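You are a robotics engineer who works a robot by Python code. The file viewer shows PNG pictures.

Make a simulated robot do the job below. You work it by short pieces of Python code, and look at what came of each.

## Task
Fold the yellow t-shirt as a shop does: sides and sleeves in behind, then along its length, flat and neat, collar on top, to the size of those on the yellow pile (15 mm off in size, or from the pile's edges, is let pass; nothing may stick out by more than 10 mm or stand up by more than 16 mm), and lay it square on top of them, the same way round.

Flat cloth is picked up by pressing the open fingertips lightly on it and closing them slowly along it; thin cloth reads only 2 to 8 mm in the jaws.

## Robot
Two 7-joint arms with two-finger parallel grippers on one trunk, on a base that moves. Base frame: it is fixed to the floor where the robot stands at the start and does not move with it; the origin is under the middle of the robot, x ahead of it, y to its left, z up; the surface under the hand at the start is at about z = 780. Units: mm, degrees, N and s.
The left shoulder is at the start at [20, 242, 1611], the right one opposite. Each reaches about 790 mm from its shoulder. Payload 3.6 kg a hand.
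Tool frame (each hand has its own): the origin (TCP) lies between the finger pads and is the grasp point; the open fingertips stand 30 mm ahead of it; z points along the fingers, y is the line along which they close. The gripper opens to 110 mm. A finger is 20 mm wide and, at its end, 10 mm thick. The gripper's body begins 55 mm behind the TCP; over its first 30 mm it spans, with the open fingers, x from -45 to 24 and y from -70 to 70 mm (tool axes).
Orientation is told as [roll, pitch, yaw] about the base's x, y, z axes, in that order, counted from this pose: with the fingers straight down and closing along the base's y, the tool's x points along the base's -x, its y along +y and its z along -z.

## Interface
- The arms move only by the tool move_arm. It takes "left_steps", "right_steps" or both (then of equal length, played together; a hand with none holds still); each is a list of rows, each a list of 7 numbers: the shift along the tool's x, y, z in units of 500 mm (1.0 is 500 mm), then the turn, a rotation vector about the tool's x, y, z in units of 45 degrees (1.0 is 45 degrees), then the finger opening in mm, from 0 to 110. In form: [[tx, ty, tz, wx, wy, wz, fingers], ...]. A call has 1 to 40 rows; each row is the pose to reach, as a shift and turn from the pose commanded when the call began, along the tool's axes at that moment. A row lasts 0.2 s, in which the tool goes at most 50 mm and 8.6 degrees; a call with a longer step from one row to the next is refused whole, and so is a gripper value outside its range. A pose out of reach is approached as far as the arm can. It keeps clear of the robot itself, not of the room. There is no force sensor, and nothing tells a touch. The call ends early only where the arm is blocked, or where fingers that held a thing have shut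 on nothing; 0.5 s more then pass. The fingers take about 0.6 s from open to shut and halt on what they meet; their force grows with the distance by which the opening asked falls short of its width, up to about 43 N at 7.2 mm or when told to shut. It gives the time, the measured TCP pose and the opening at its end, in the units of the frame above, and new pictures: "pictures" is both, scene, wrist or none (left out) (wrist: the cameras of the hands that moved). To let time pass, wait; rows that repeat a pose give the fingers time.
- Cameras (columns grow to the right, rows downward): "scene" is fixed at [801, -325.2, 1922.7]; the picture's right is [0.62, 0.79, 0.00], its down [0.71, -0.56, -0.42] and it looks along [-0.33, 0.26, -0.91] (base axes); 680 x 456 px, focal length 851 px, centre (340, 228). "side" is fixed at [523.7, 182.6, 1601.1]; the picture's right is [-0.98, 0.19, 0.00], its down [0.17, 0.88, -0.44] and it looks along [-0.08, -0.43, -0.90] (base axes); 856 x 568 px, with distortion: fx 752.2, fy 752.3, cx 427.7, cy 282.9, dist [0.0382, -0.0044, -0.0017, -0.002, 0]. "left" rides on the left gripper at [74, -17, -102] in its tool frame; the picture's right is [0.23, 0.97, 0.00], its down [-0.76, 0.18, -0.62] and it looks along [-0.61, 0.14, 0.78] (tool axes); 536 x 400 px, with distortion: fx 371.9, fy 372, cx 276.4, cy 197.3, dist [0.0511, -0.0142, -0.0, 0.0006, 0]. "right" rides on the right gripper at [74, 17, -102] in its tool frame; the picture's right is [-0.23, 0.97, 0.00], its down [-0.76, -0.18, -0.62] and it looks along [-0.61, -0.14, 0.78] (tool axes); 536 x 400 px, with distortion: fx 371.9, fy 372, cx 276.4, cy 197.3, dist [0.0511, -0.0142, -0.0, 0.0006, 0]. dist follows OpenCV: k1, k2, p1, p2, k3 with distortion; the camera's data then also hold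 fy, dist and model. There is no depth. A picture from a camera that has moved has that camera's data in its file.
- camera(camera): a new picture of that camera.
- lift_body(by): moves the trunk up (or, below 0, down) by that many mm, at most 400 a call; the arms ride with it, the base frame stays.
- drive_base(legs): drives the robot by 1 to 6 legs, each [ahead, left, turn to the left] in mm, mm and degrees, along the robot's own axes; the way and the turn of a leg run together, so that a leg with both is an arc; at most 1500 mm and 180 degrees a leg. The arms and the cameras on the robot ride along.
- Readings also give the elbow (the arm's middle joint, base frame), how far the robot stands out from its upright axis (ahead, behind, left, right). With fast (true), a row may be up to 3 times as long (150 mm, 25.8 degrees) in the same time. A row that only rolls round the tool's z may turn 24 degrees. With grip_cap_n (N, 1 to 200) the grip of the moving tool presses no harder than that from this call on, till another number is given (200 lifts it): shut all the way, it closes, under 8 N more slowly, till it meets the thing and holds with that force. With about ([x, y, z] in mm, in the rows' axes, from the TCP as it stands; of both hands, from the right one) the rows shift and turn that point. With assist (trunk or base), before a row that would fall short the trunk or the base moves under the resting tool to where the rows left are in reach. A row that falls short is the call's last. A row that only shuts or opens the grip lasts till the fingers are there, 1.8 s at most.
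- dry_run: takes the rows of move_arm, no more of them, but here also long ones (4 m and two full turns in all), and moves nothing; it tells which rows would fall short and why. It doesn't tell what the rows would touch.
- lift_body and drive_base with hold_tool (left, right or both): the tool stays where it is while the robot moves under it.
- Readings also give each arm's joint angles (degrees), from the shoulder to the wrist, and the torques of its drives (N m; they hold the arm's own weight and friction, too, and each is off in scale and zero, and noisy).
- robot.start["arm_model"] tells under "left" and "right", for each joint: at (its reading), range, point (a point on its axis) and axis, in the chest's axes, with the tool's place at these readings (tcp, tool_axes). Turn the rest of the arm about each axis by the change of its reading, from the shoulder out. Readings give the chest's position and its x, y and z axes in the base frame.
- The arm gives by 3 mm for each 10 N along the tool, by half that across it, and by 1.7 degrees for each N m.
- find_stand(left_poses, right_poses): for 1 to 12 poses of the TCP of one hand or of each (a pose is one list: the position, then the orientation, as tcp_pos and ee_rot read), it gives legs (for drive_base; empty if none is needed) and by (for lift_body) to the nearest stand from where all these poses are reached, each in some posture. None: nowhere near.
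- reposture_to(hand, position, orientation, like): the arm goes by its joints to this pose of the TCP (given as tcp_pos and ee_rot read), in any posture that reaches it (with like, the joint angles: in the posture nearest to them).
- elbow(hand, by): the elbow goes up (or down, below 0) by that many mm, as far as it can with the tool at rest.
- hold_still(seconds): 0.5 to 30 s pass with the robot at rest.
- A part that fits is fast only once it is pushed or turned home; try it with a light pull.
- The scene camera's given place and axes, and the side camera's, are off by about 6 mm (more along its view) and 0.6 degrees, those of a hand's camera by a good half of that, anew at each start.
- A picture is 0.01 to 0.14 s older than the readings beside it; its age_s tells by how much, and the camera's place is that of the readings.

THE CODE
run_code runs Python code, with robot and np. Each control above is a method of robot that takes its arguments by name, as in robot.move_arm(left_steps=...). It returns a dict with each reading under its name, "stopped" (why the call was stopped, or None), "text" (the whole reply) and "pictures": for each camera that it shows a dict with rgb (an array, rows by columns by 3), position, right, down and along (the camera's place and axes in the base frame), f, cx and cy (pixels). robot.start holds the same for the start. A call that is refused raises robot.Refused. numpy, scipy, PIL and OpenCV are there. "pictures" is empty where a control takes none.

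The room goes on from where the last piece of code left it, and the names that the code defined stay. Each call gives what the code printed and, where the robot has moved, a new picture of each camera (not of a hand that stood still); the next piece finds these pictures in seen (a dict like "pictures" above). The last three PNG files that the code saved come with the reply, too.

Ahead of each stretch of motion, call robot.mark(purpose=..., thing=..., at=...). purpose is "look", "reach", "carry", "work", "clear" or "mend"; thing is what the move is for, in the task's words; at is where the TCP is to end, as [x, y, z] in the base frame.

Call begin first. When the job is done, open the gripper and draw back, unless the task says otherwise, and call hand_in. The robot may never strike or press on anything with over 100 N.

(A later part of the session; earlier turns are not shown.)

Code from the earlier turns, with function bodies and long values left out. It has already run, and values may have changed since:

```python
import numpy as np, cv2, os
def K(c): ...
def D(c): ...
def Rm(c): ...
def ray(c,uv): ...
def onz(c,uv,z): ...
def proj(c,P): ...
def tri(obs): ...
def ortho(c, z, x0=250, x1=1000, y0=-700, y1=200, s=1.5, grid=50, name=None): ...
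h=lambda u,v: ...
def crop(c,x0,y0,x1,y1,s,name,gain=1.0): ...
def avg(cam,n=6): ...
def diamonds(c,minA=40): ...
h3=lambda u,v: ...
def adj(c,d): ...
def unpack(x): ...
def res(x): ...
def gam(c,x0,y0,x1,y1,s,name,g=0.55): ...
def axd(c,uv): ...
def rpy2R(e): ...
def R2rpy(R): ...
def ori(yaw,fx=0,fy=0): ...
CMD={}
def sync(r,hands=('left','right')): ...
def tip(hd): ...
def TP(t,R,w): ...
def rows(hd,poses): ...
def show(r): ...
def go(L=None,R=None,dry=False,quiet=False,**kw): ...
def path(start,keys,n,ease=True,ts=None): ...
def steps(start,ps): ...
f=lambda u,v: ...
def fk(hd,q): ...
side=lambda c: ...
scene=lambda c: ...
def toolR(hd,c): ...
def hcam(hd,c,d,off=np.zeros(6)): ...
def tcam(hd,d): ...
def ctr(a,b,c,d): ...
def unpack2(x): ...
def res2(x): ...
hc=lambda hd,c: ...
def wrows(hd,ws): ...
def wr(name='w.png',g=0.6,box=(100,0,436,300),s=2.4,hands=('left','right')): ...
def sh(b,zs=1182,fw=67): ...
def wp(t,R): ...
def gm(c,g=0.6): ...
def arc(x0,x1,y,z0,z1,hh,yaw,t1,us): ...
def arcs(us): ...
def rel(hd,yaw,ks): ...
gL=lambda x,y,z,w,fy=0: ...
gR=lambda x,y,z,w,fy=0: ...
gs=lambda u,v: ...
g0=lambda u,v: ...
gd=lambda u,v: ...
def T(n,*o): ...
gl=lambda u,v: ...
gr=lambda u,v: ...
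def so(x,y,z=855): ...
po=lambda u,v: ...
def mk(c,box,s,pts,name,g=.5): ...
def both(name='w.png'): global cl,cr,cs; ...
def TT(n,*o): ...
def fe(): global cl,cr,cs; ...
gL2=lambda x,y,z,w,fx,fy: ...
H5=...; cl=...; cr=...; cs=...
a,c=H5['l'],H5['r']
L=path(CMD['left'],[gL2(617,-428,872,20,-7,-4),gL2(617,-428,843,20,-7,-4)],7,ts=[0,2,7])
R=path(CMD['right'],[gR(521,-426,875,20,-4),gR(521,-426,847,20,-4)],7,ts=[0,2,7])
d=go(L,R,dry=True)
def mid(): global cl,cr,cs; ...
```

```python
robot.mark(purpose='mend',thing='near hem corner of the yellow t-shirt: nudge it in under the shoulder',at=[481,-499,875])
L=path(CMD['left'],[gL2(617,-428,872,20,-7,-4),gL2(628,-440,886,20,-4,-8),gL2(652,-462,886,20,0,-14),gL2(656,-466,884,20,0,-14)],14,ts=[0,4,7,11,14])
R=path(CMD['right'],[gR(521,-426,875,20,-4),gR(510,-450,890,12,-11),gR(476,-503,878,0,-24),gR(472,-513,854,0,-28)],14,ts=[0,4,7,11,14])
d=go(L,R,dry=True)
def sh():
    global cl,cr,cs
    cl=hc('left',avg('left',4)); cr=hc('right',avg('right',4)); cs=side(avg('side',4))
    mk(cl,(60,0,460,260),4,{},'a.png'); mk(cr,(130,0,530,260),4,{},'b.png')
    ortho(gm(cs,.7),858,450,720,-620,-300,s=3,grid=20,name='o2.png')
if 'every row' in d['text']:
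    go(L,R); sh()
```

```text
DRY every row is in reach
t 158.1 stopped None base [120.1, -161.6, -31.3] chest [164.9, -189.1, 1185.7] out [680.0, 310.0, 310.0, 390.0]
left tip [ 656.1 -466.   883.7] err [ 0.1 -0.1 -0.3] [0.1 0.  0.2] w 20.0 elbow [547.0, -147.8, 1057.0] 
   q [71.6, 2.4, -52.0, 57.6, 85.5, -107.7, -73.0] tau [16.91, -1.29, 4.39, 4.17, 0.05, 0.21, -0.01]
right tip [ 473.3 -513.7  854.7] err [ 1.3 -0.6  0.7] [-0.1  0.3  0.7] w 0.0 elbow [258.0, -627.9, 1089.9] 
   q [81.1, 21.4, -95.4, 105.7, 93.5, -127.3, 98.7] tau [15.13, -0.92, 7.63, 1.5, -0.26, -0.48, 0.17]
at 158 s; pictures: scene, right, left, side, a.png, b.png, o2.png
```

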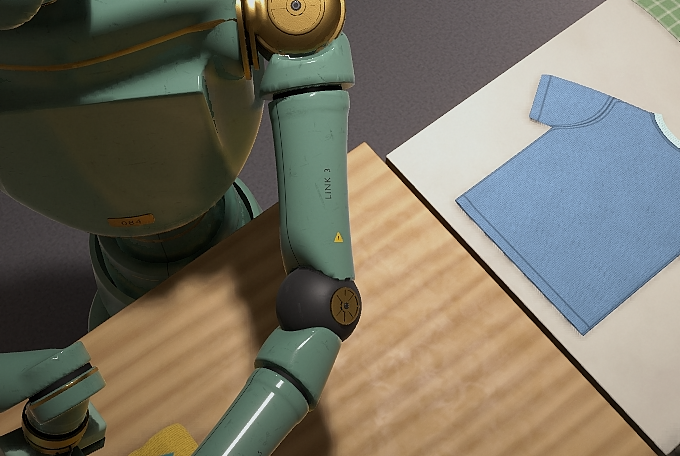

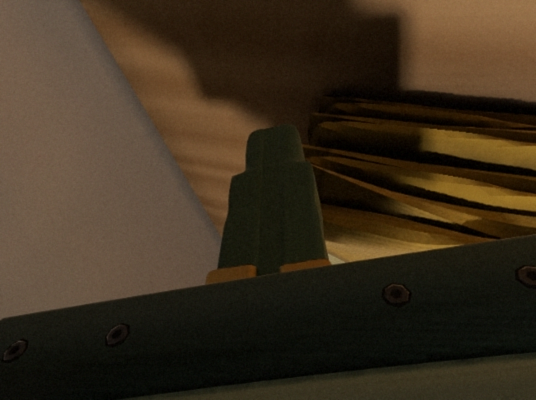

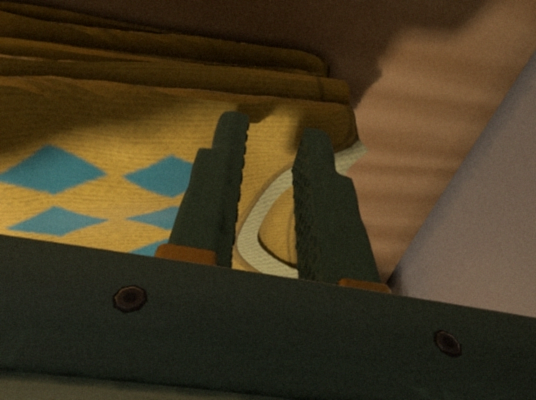

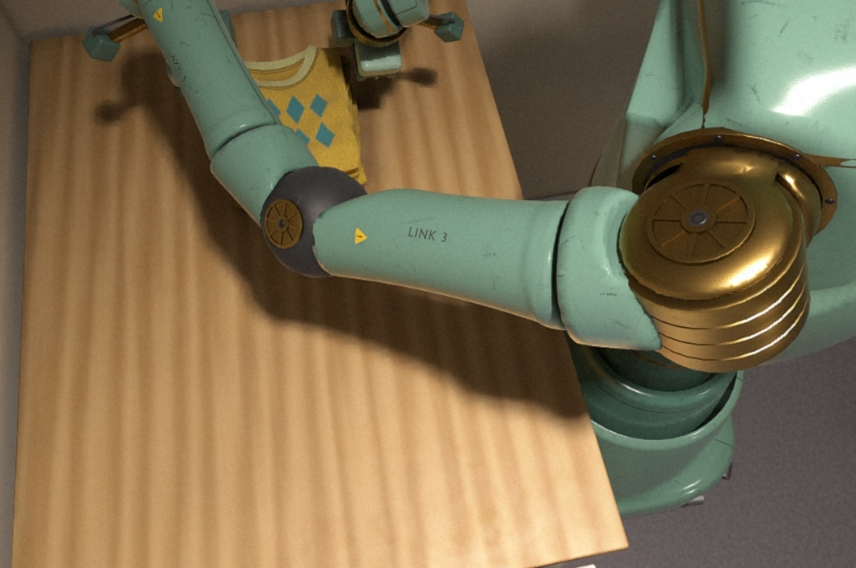

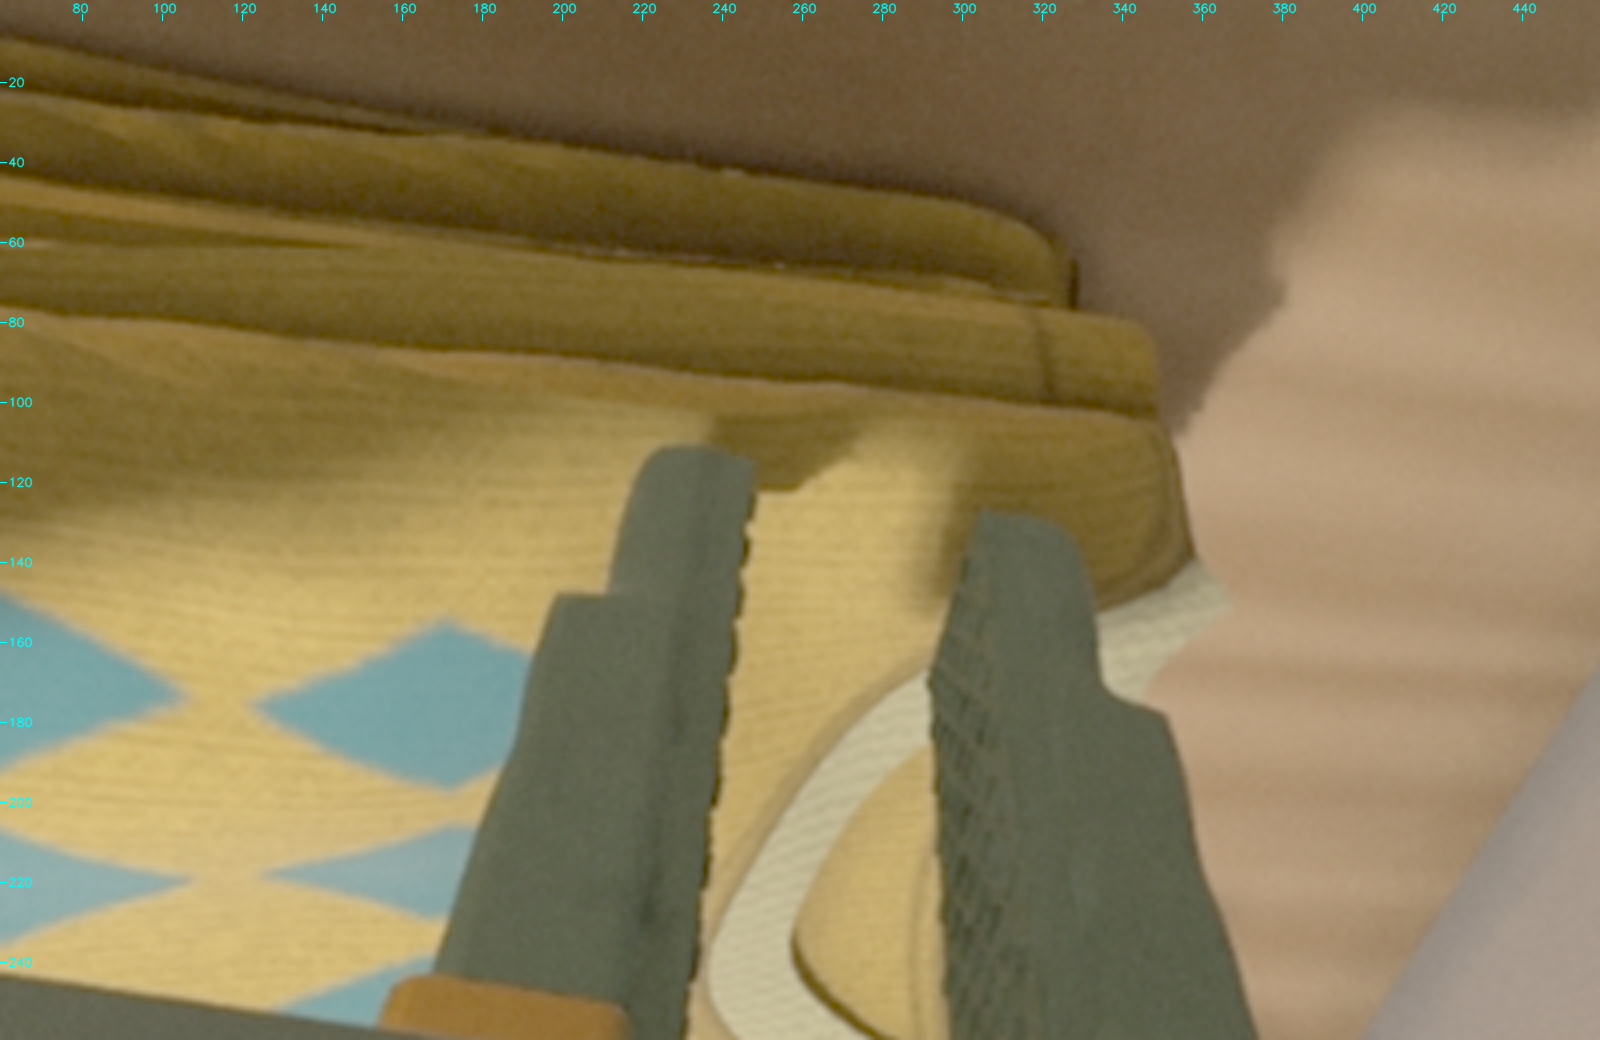

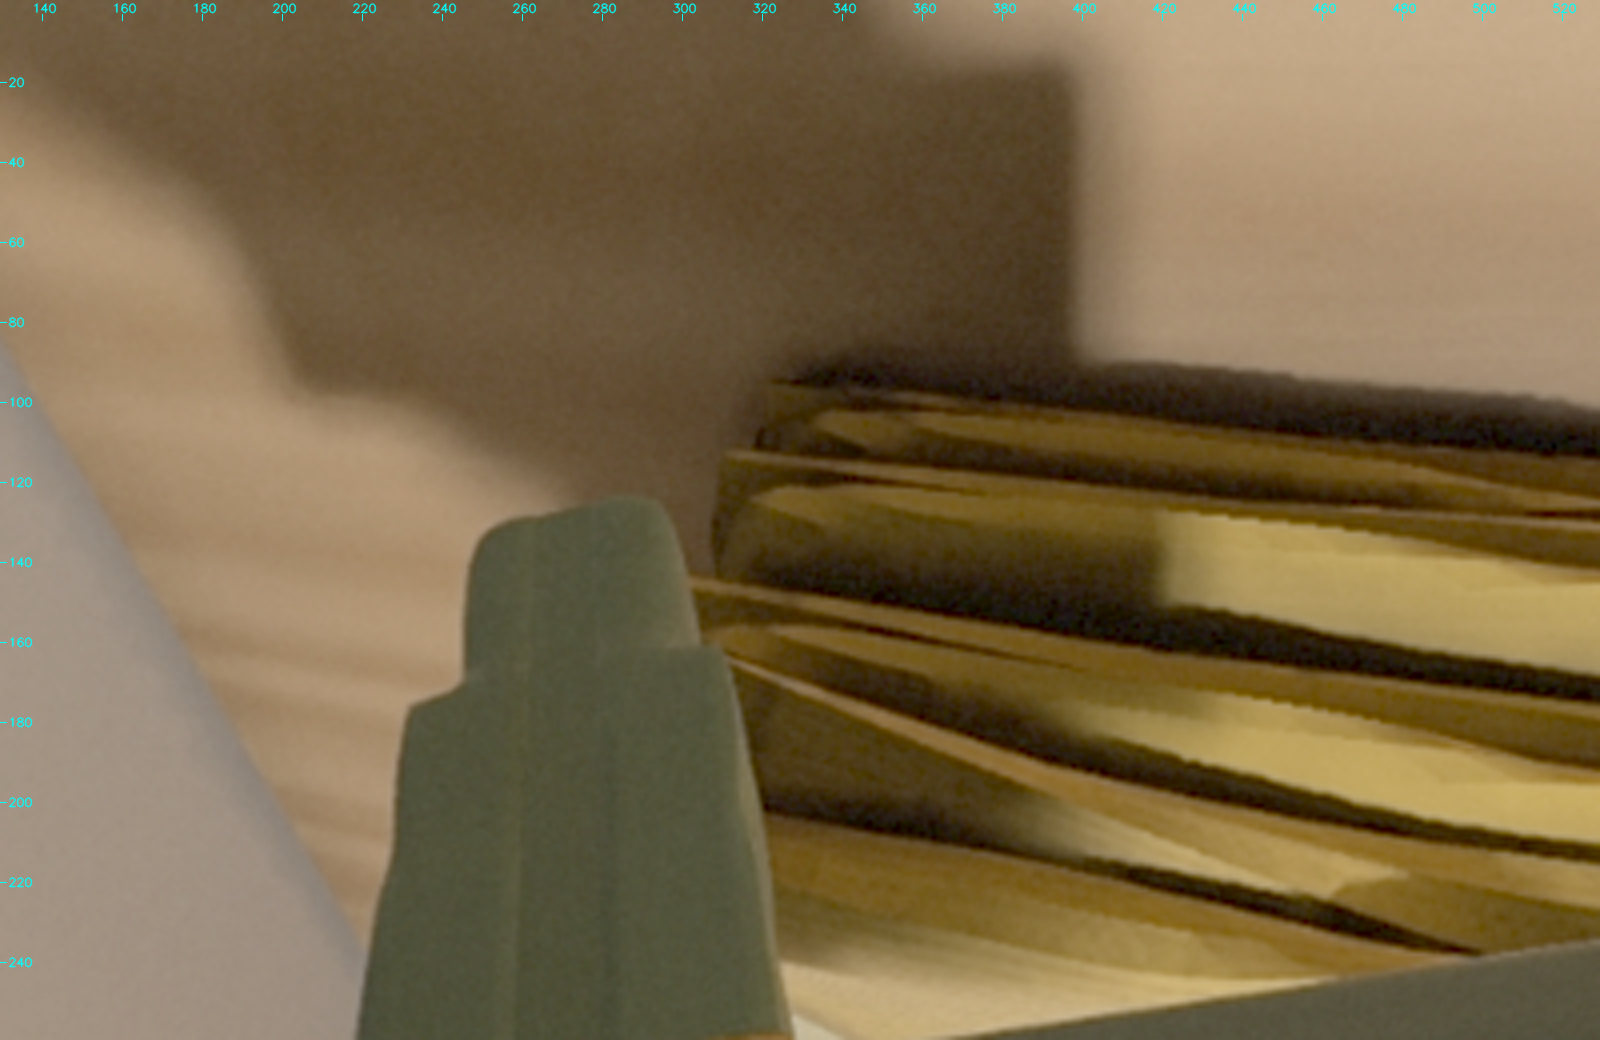

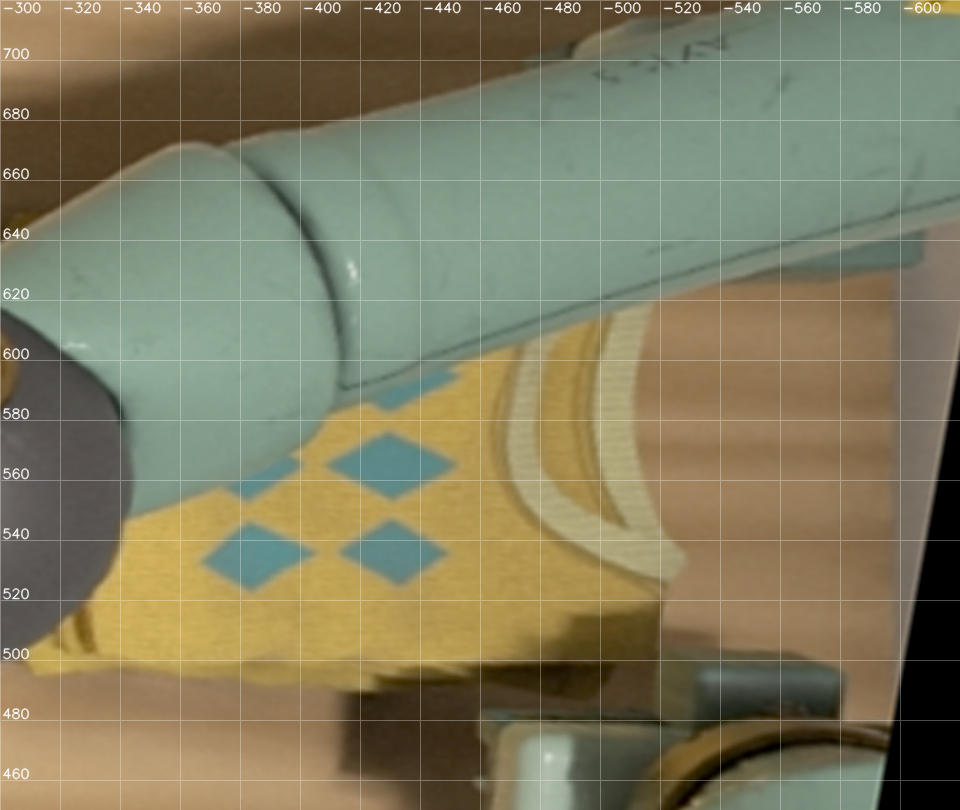

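```python
H6=dict(l=cl,r=cr,s=cs)
for n,c,uv in [('hem edge',cr,(312,165)),('hem edge',cr,(350,180)),('hem edge',cr,(400,197)),('pile top edge',cr,(320,157)),('pile top hem',cr,(305,144)),('top edge',cr,(325,205))]:
    print(n,uv,[np.round(onz(c,uv,z),0).ravel()[:2].tolist() for z in (825,830,835,840,845,850,855)])
for n,c,uv in [('far hem',cl,(347,81)),('far sh',cl,(349,104))]:
    print(n,uv,[np.round(onz(c,uv,z),0).ravel()[:2].tolist() for z in (835,840,845,850,855)])
ortho(gm(cs,.45),845,460,560,-560,-420,s=10,grid=10,name='o3.png')
```

```text
hem edge (312, 165) [[511.0, -517.0], [506.0, -514.0], [501.0, -511.0], [496.0, -508.0], [490.0, -505.0], [485.0, -502.0], [480.0, -499.0]]
hem edge (350, 180) [[518.0, -497.0], [513.0, -495.0], [507.0, -493.0], [502.0, -491.0], [496.0, -488.0], [491.0, -486.0], [485.0, -484.0]]
hem edge (400, 197) [[525.0, -473.0], [519.0, -471.0], [513.0, -470.0], [508.0, -469.0], [502.0, -467.0], [496.0, -466.0], [490.0, -465.0]]
pile top edge (320, 157) [[505.0, -512.0], [500.0, -509.0], [495.0, -506.0], [490.0, -503.0], [485.0, -500.0], [480.0, -497.0], [475.0, -495.0]]
pile top hem (305, 144) [[497.0, -518.0], [492.0, -515.0], [488.0, -512.0], [483.0, -509.0], [479.0, -506.0], [474.0, -503.0], [469.0, -500.0]]
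top edge (325, 205) [[543.0, -515.0], [536.0, -512.0], [530.0, -509.0], [523.0, -506.0], [517.0, -503.0], [510.0, -500.0], [504.0, -497.0]]
far hem (347, 81) [[666.0, -516.0], [668.0, -513.0], [670.0, -510.0], [672.0, -508.0], [673.0, -505.0]]
far sh (349, 104) [[654.0, -522.0], [656.0, -519.0], [658.0, -516.0], [661.0, -513.0], [663.0, -510.0]]
at 158 s; pictures: o3.png
```

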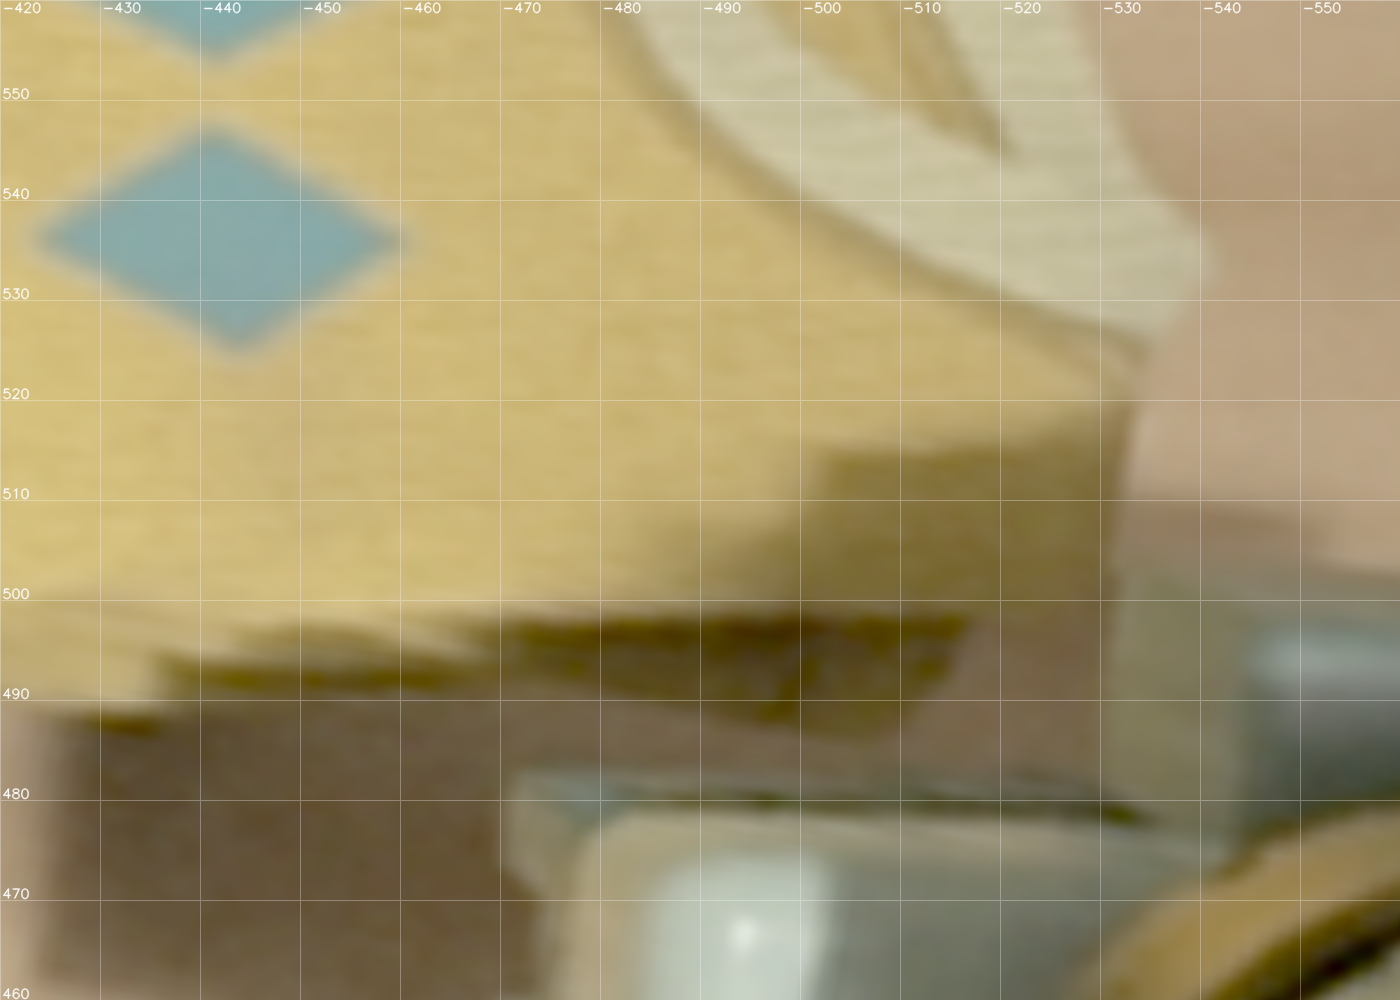

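```python
R=path(CMD['right'],[gR(474,-511,847,0,-28),gR(480,-511,846,0,-28),gR(487,-511,848,0,-28)],8,ts=[0,2,4,8])
d=go(None,R,dry=True)
if 'every row' in d['text']:
    go(None,R); sh()
    ortho(gm(cs,.45),845,460,560,-560,-420,s=8,grid=10,name='o2.png')
```

```text
DRY every row is in reach
t 159.9 stopped None base [120.1, -161.6, -31.3] chest [164.9, -189.1, 1185.7] out [680.0, 310.0, 310.0, 370.0]
left tip [ 656.1 -465.9  883.6] err [ 0.1  0.  -0.4] [0.2 0.  0.1] w 20.0 elbow [547.0, -147.8, 1057.0] 
   q [71.6, 2.4, -52.0, 57.6, 85.5, -107.7, -73.0] tau [17.12, -1.53, 4.73, 4.06, 0.02, 0.21, -0.05]
right tip [ 488.3 -511.2  848.6] err [ 1.3 -0.1  0.6] [-0.1  0.3  0.7] w 0.0 elbow [265.1, -618.9, 1085.2] 
   q [80.2, 19.2, -94.7, 101.4, 91.7, -125.7, 95.8] tau [16.37, -0.73, 6.79, 1.62, -0.23, -0.59, 0.07]
at 160 s; pictures: scene, right, side, a.png, b.png, o2.png
```

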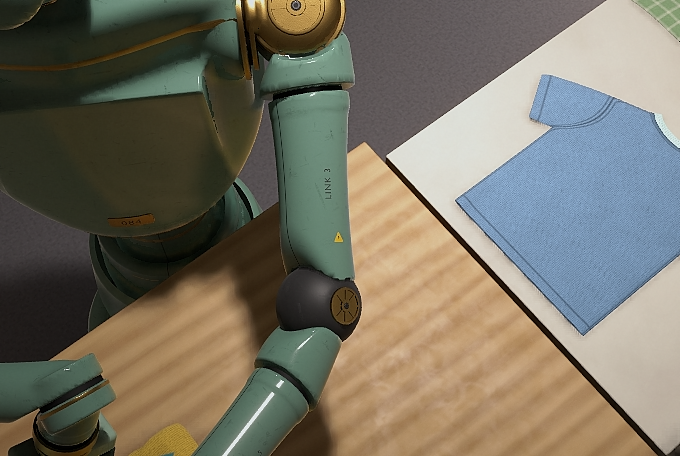

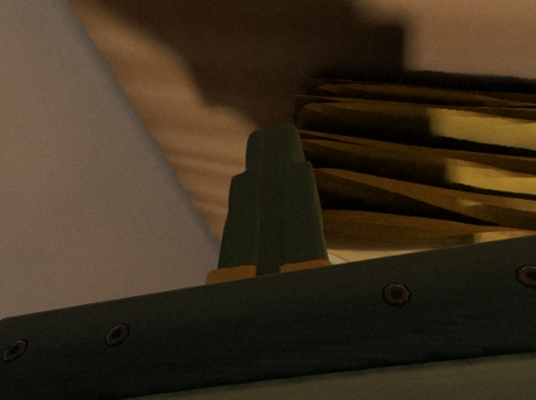

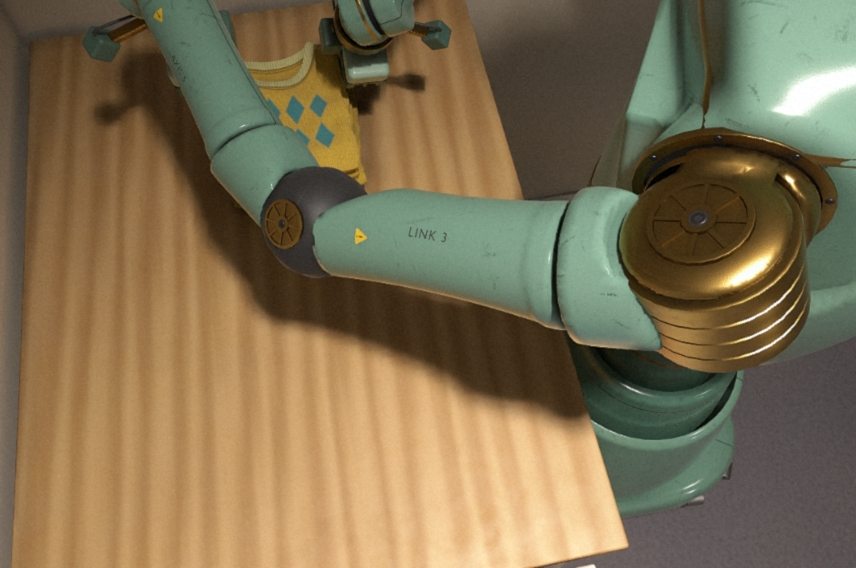

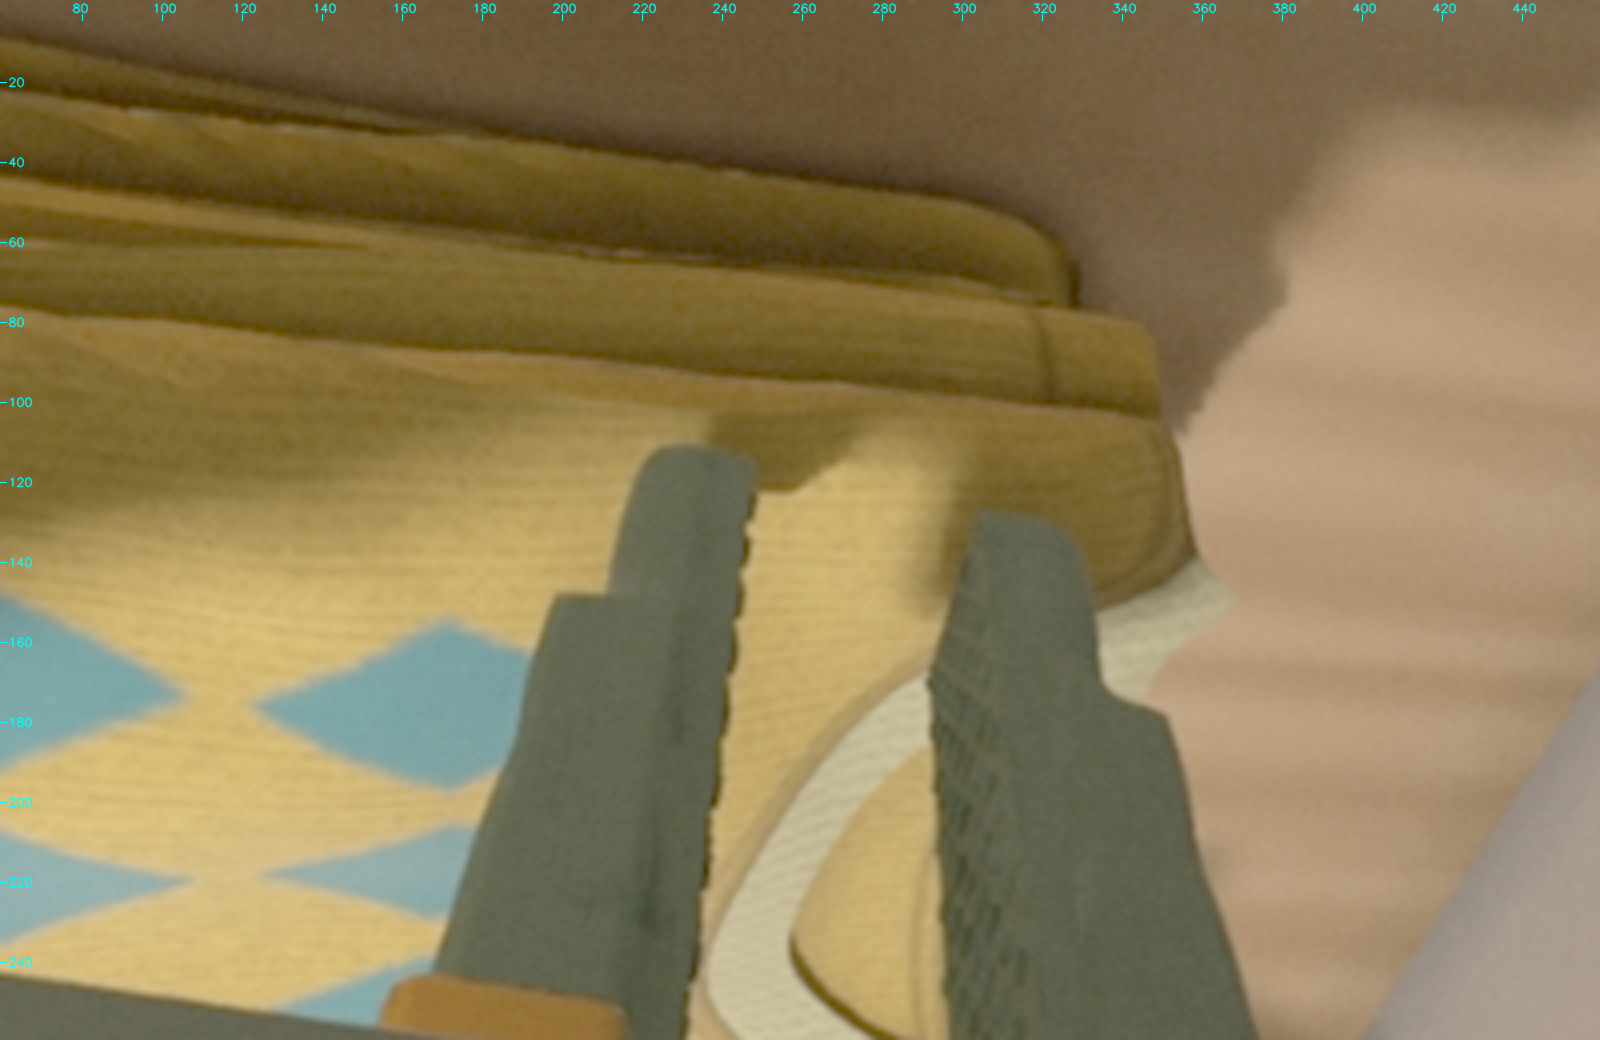

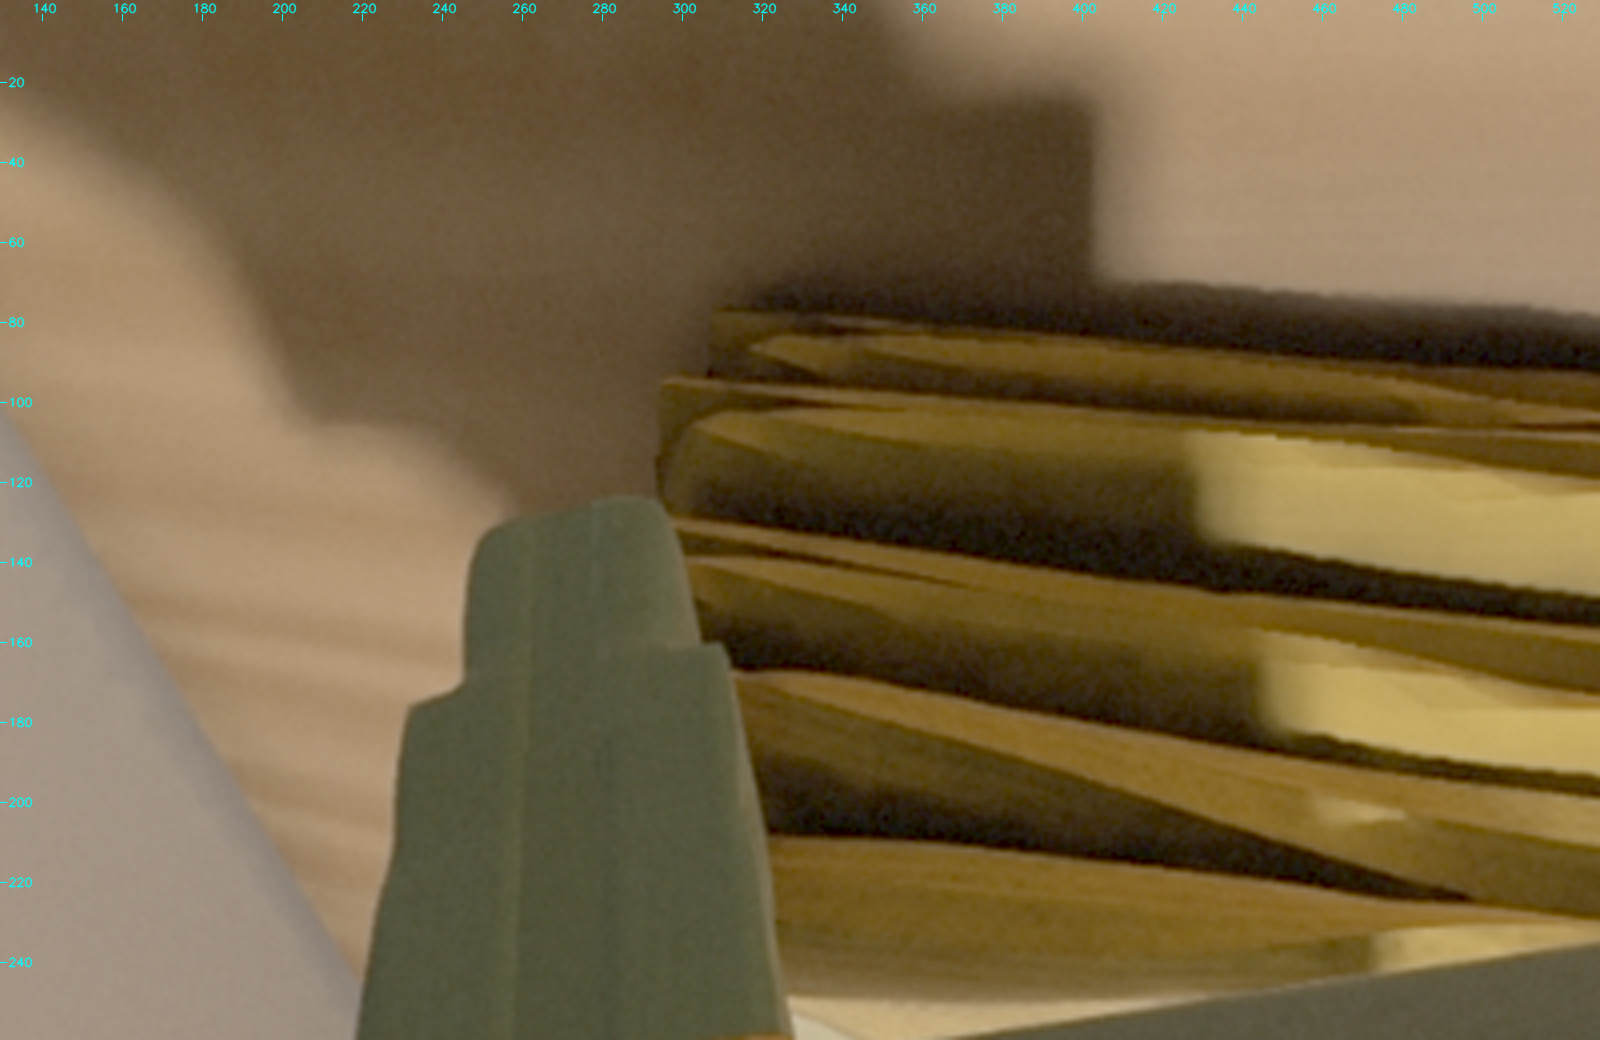

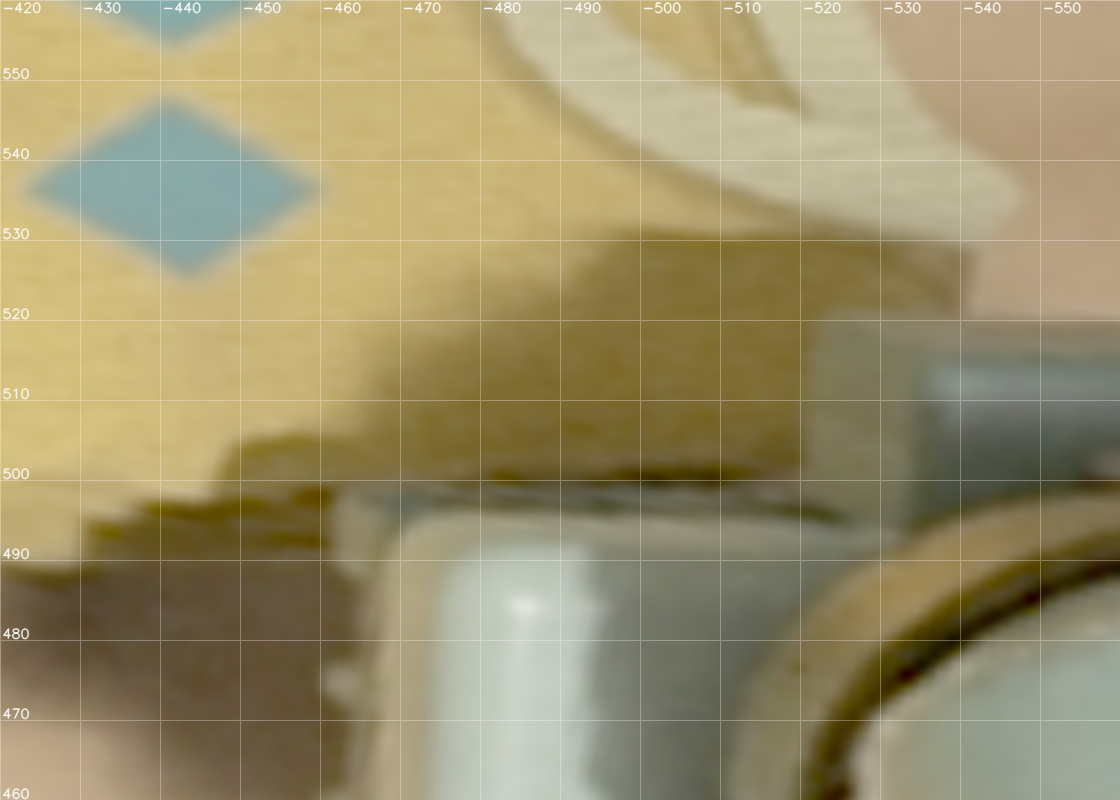

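```python
R=path(CMD['right'],[gR(478,-510,850,0,-28),gR(474,-500,872,0,-25),gR(478,-488,890,0,-22)],7,ts=[0,2,5,7])
d=go(None,R,dry=True)
if 'every row' in d['text']:
    go(None,R); sh()
    H7=dict(l=cl,r=cr,s=cs)
    ortho(gm(cs,.45),845,460,560,-560,-420,s=8,grid=10,name='o2.png')
```

```text
DRY every row is in reach
t 161.9 stopped None base [120.1, -161.6, -31.3] chest [165.0, -189.1, 1185.7] out [680.0, 310.0, 310.0, 380.0]
left tip [ 656.1 -465.9  883.5] err [ 0.1  0.  -0.5] [0.2 0.  0.1] w 20.0 elbow [547.0, -147.8, 1057.0] 
   q [71.6, 2.4, -52.0, 57.6, 85.5, -107.7, -73.0] tau [17.25, -1.08, 4.74, 3.93, 0.07, 0.21, -0.02]
right tip [ 479.5 -488.7  890.8] err [ 1.8 -0.7  0.9] [-0.1  0.7  0.6] w 0.0 elbow [267.1, -629.0, 1113.8] 
   q [85.4, 20.6, -92.0, 107.1, 102.3, -126.4, 98.6] tau [16.0, -1.35, 7.41, 0.89, -0.17, -0.52, 0.05]
at 162 s; pictures: scene, right, side, a.png, b.png, o2.png
```

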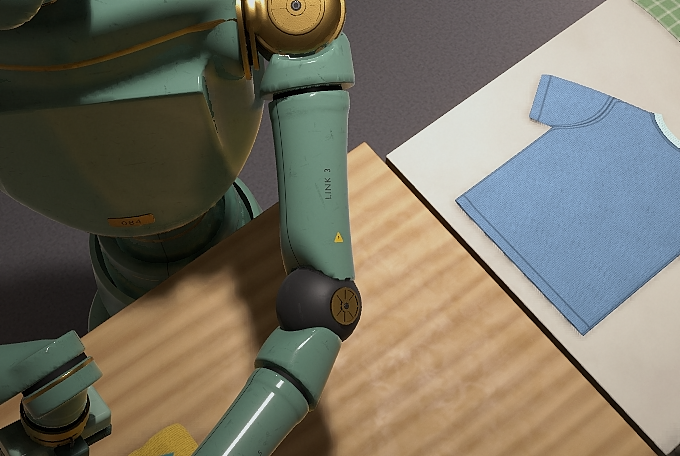

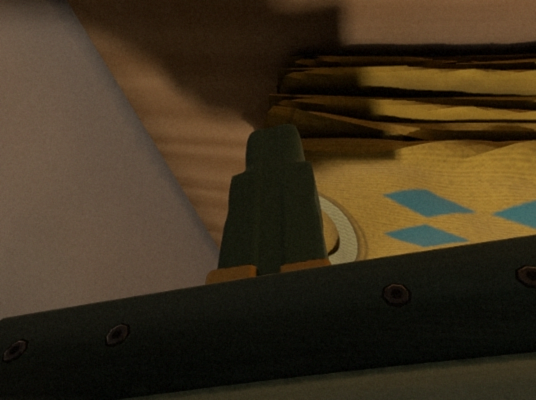

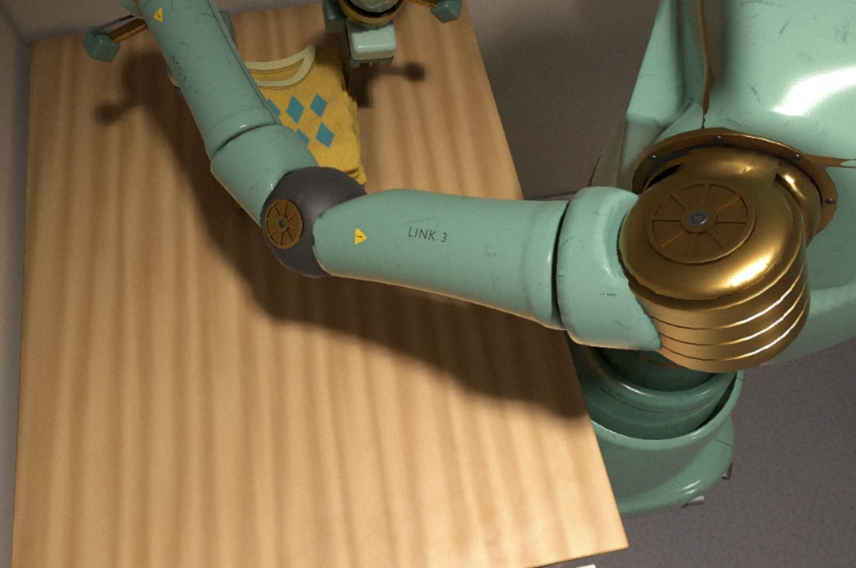

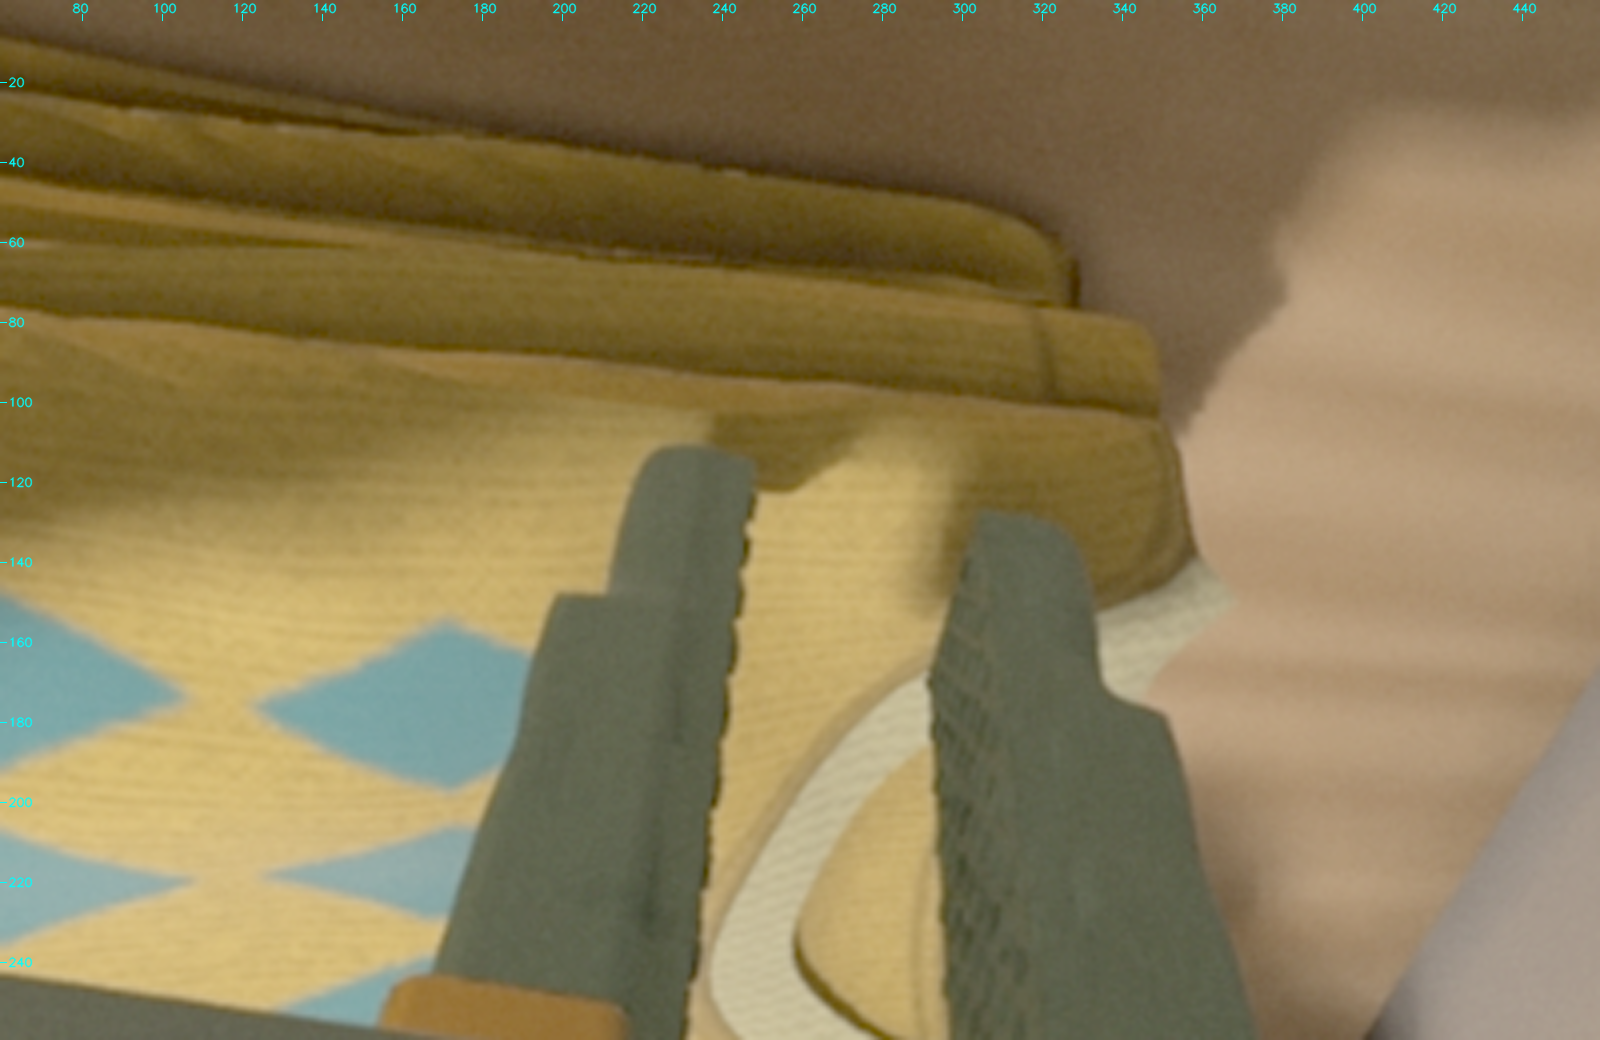

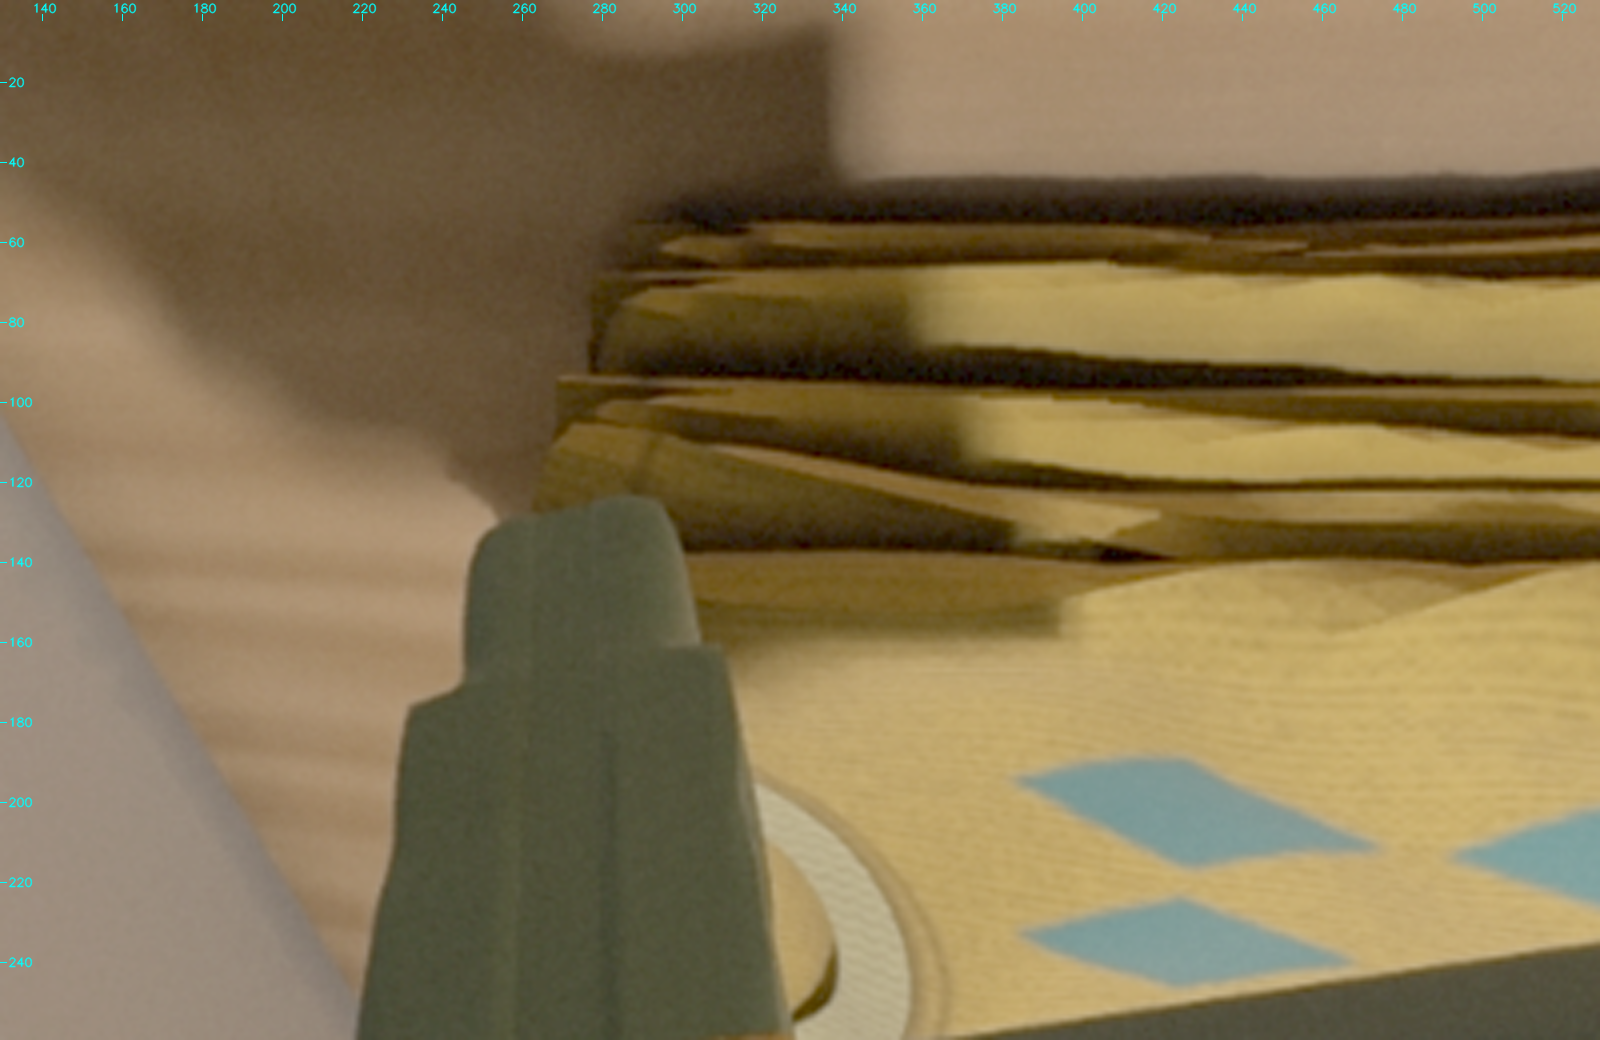

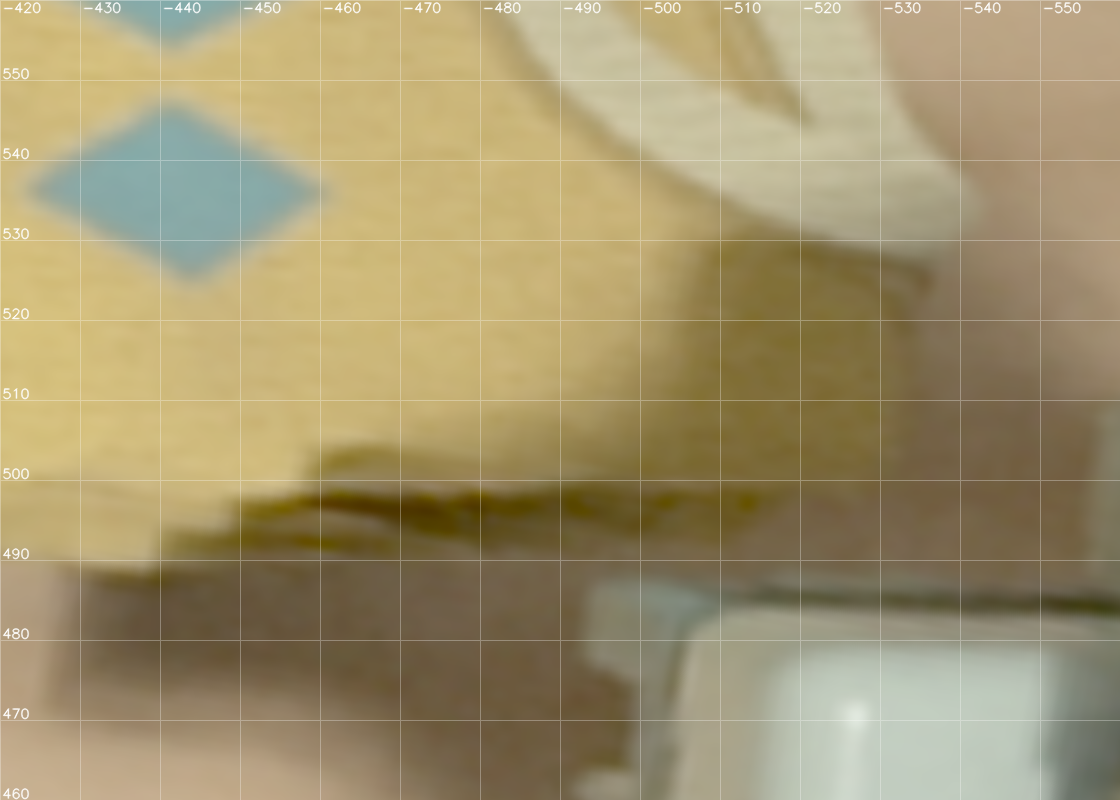

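```python
a=H7['l']
for n,uv in [('low',(70,60)),('low',(140,61)),('low',(200,63)),('low',(260,67)),('low',(320,76)),('low',(346,81)),('top',(70,77.5)),('top',(140,84)),('top',(200,89)),('top',(260,94)),('top',(320,100)),('top',(349,104))]:
    print(n,uv,[np.round(onz(a,uv,z),1).ravel()[:2].tolist() for z in ((840,845,850) if n=='low' else (848,852,856))])
TT('far hem',(H5['l'],(493,38)),(a,(346.5,81)))
TT('far hem st',(H5['l'],(461,30)),(a,(318,76)))
TT('far sh',(H5['l'],(495,64)),(a,(349,104)))
```

```text
low (70, 60) [[660.2, -392.7], [662.3, -393.6], [664.4, -394.6]]
low (140, 61) [[663.8, -418.3], [665.8, -418.4], [667.8, -418.5]]
low (200, 63) [[666.6, -442.3], [668.5, -441.7], [670.4, -441.1]]
low (260, 67) [[668.7, -468.7], [670.5, -467.2], [672.4, -465.8]]
low (320, 76) [[668.5, -498.4], [670.3, -496.1], [672.2, -493.7]]
low (346, 81) [[667.8, -512.6], [669.7, -509.8], [671.5, -507.0]]
top (70, 77.5) [[656.6, -393.5], [658.5, -394.2], [660.4, -395.0]]
top (140, 84) [[657.5, -418.5], [659.4, -418.6], [661.2, -418.7]]
top (200, 89) [[658.6, -442.4], [660.4, -441.9], [662.2, -441.4]]
top (260, 94) [[659.6, -468.9], [661.4, -467.7], [663.2, -466.5]]
top (320, 100) [[660.2, -498.4], [661.9, -496.4], [663.7, -494.5]]
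top (349, 104) [[659.8, -514.1], [661.6, -511.7], [663.4, -509.3]]
far hem [ 666.8 -514.5  837. ] [0.1, 0.1]
far hem st [ 667.  -499.   836.6] [0.1, 0.1]
far sh [ 661.8 -511.5  852.2] [0.1, 0.1]
at 162 s; pictures: none, as the robot has not moved
```

```python
robot.mark(purpose='mend',thing='far hem edge of the yellow t-shirt: nudge it in under the shoulder',at=[671,-481,868])
for fy in (-12,-16,-20):
    L=path(CMD['left'],[gL2(681,-482,870,20,0,fy),gL2(685,-488,842,20,0,fy),gL2(680,-488,836,20,0,fy),gL2(670.5,-488,838,20,0,fy)],13,ts=[0,3,7,9,13])
    d=go(L,None,dry=True)
    if 'every row' in d['text']: break
print(fy)
if 'every row' in d['text']:
    go(L,None); sh()
```

```text
DRY every row is in reach
-12
t 164.8 stopped None base [120.1, -161.6, -31.3] chest [165.0, -189.1, 1185.7] out [700.0, 310.0, 300.0, 380.0]
left tip [ 671.4 -487.7  837.5] err [ 0.9  0.3 -0.4] [0.1 0.  0.2] w 20.0 elbow [519.9, -195.8, 1080.0] 
   q [75.5, -7.8, -52.6, 31.2, 77.9, -93.5, -89.9] tau [17.18, -1.95, 2.52, 3.56, 0.26, 0.18, -0.02]
right tip [ 479.5 -488.7  890.7] err [ 1.8 -0.7  0.8] [-0.1  0.7  0.6] w 0.0 elbow [267.1, -629.0, 1113.8] 
   q [85.4, 20.6, -92.0, 107.1, 102.3, -126.4, 98.6] tau [15.82, -0.87, 7.53, 1.25, -0.19, -0.51, 0.09]
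at 165 s; pictures: scene, left, side, a.png, b.png, o2.png
```

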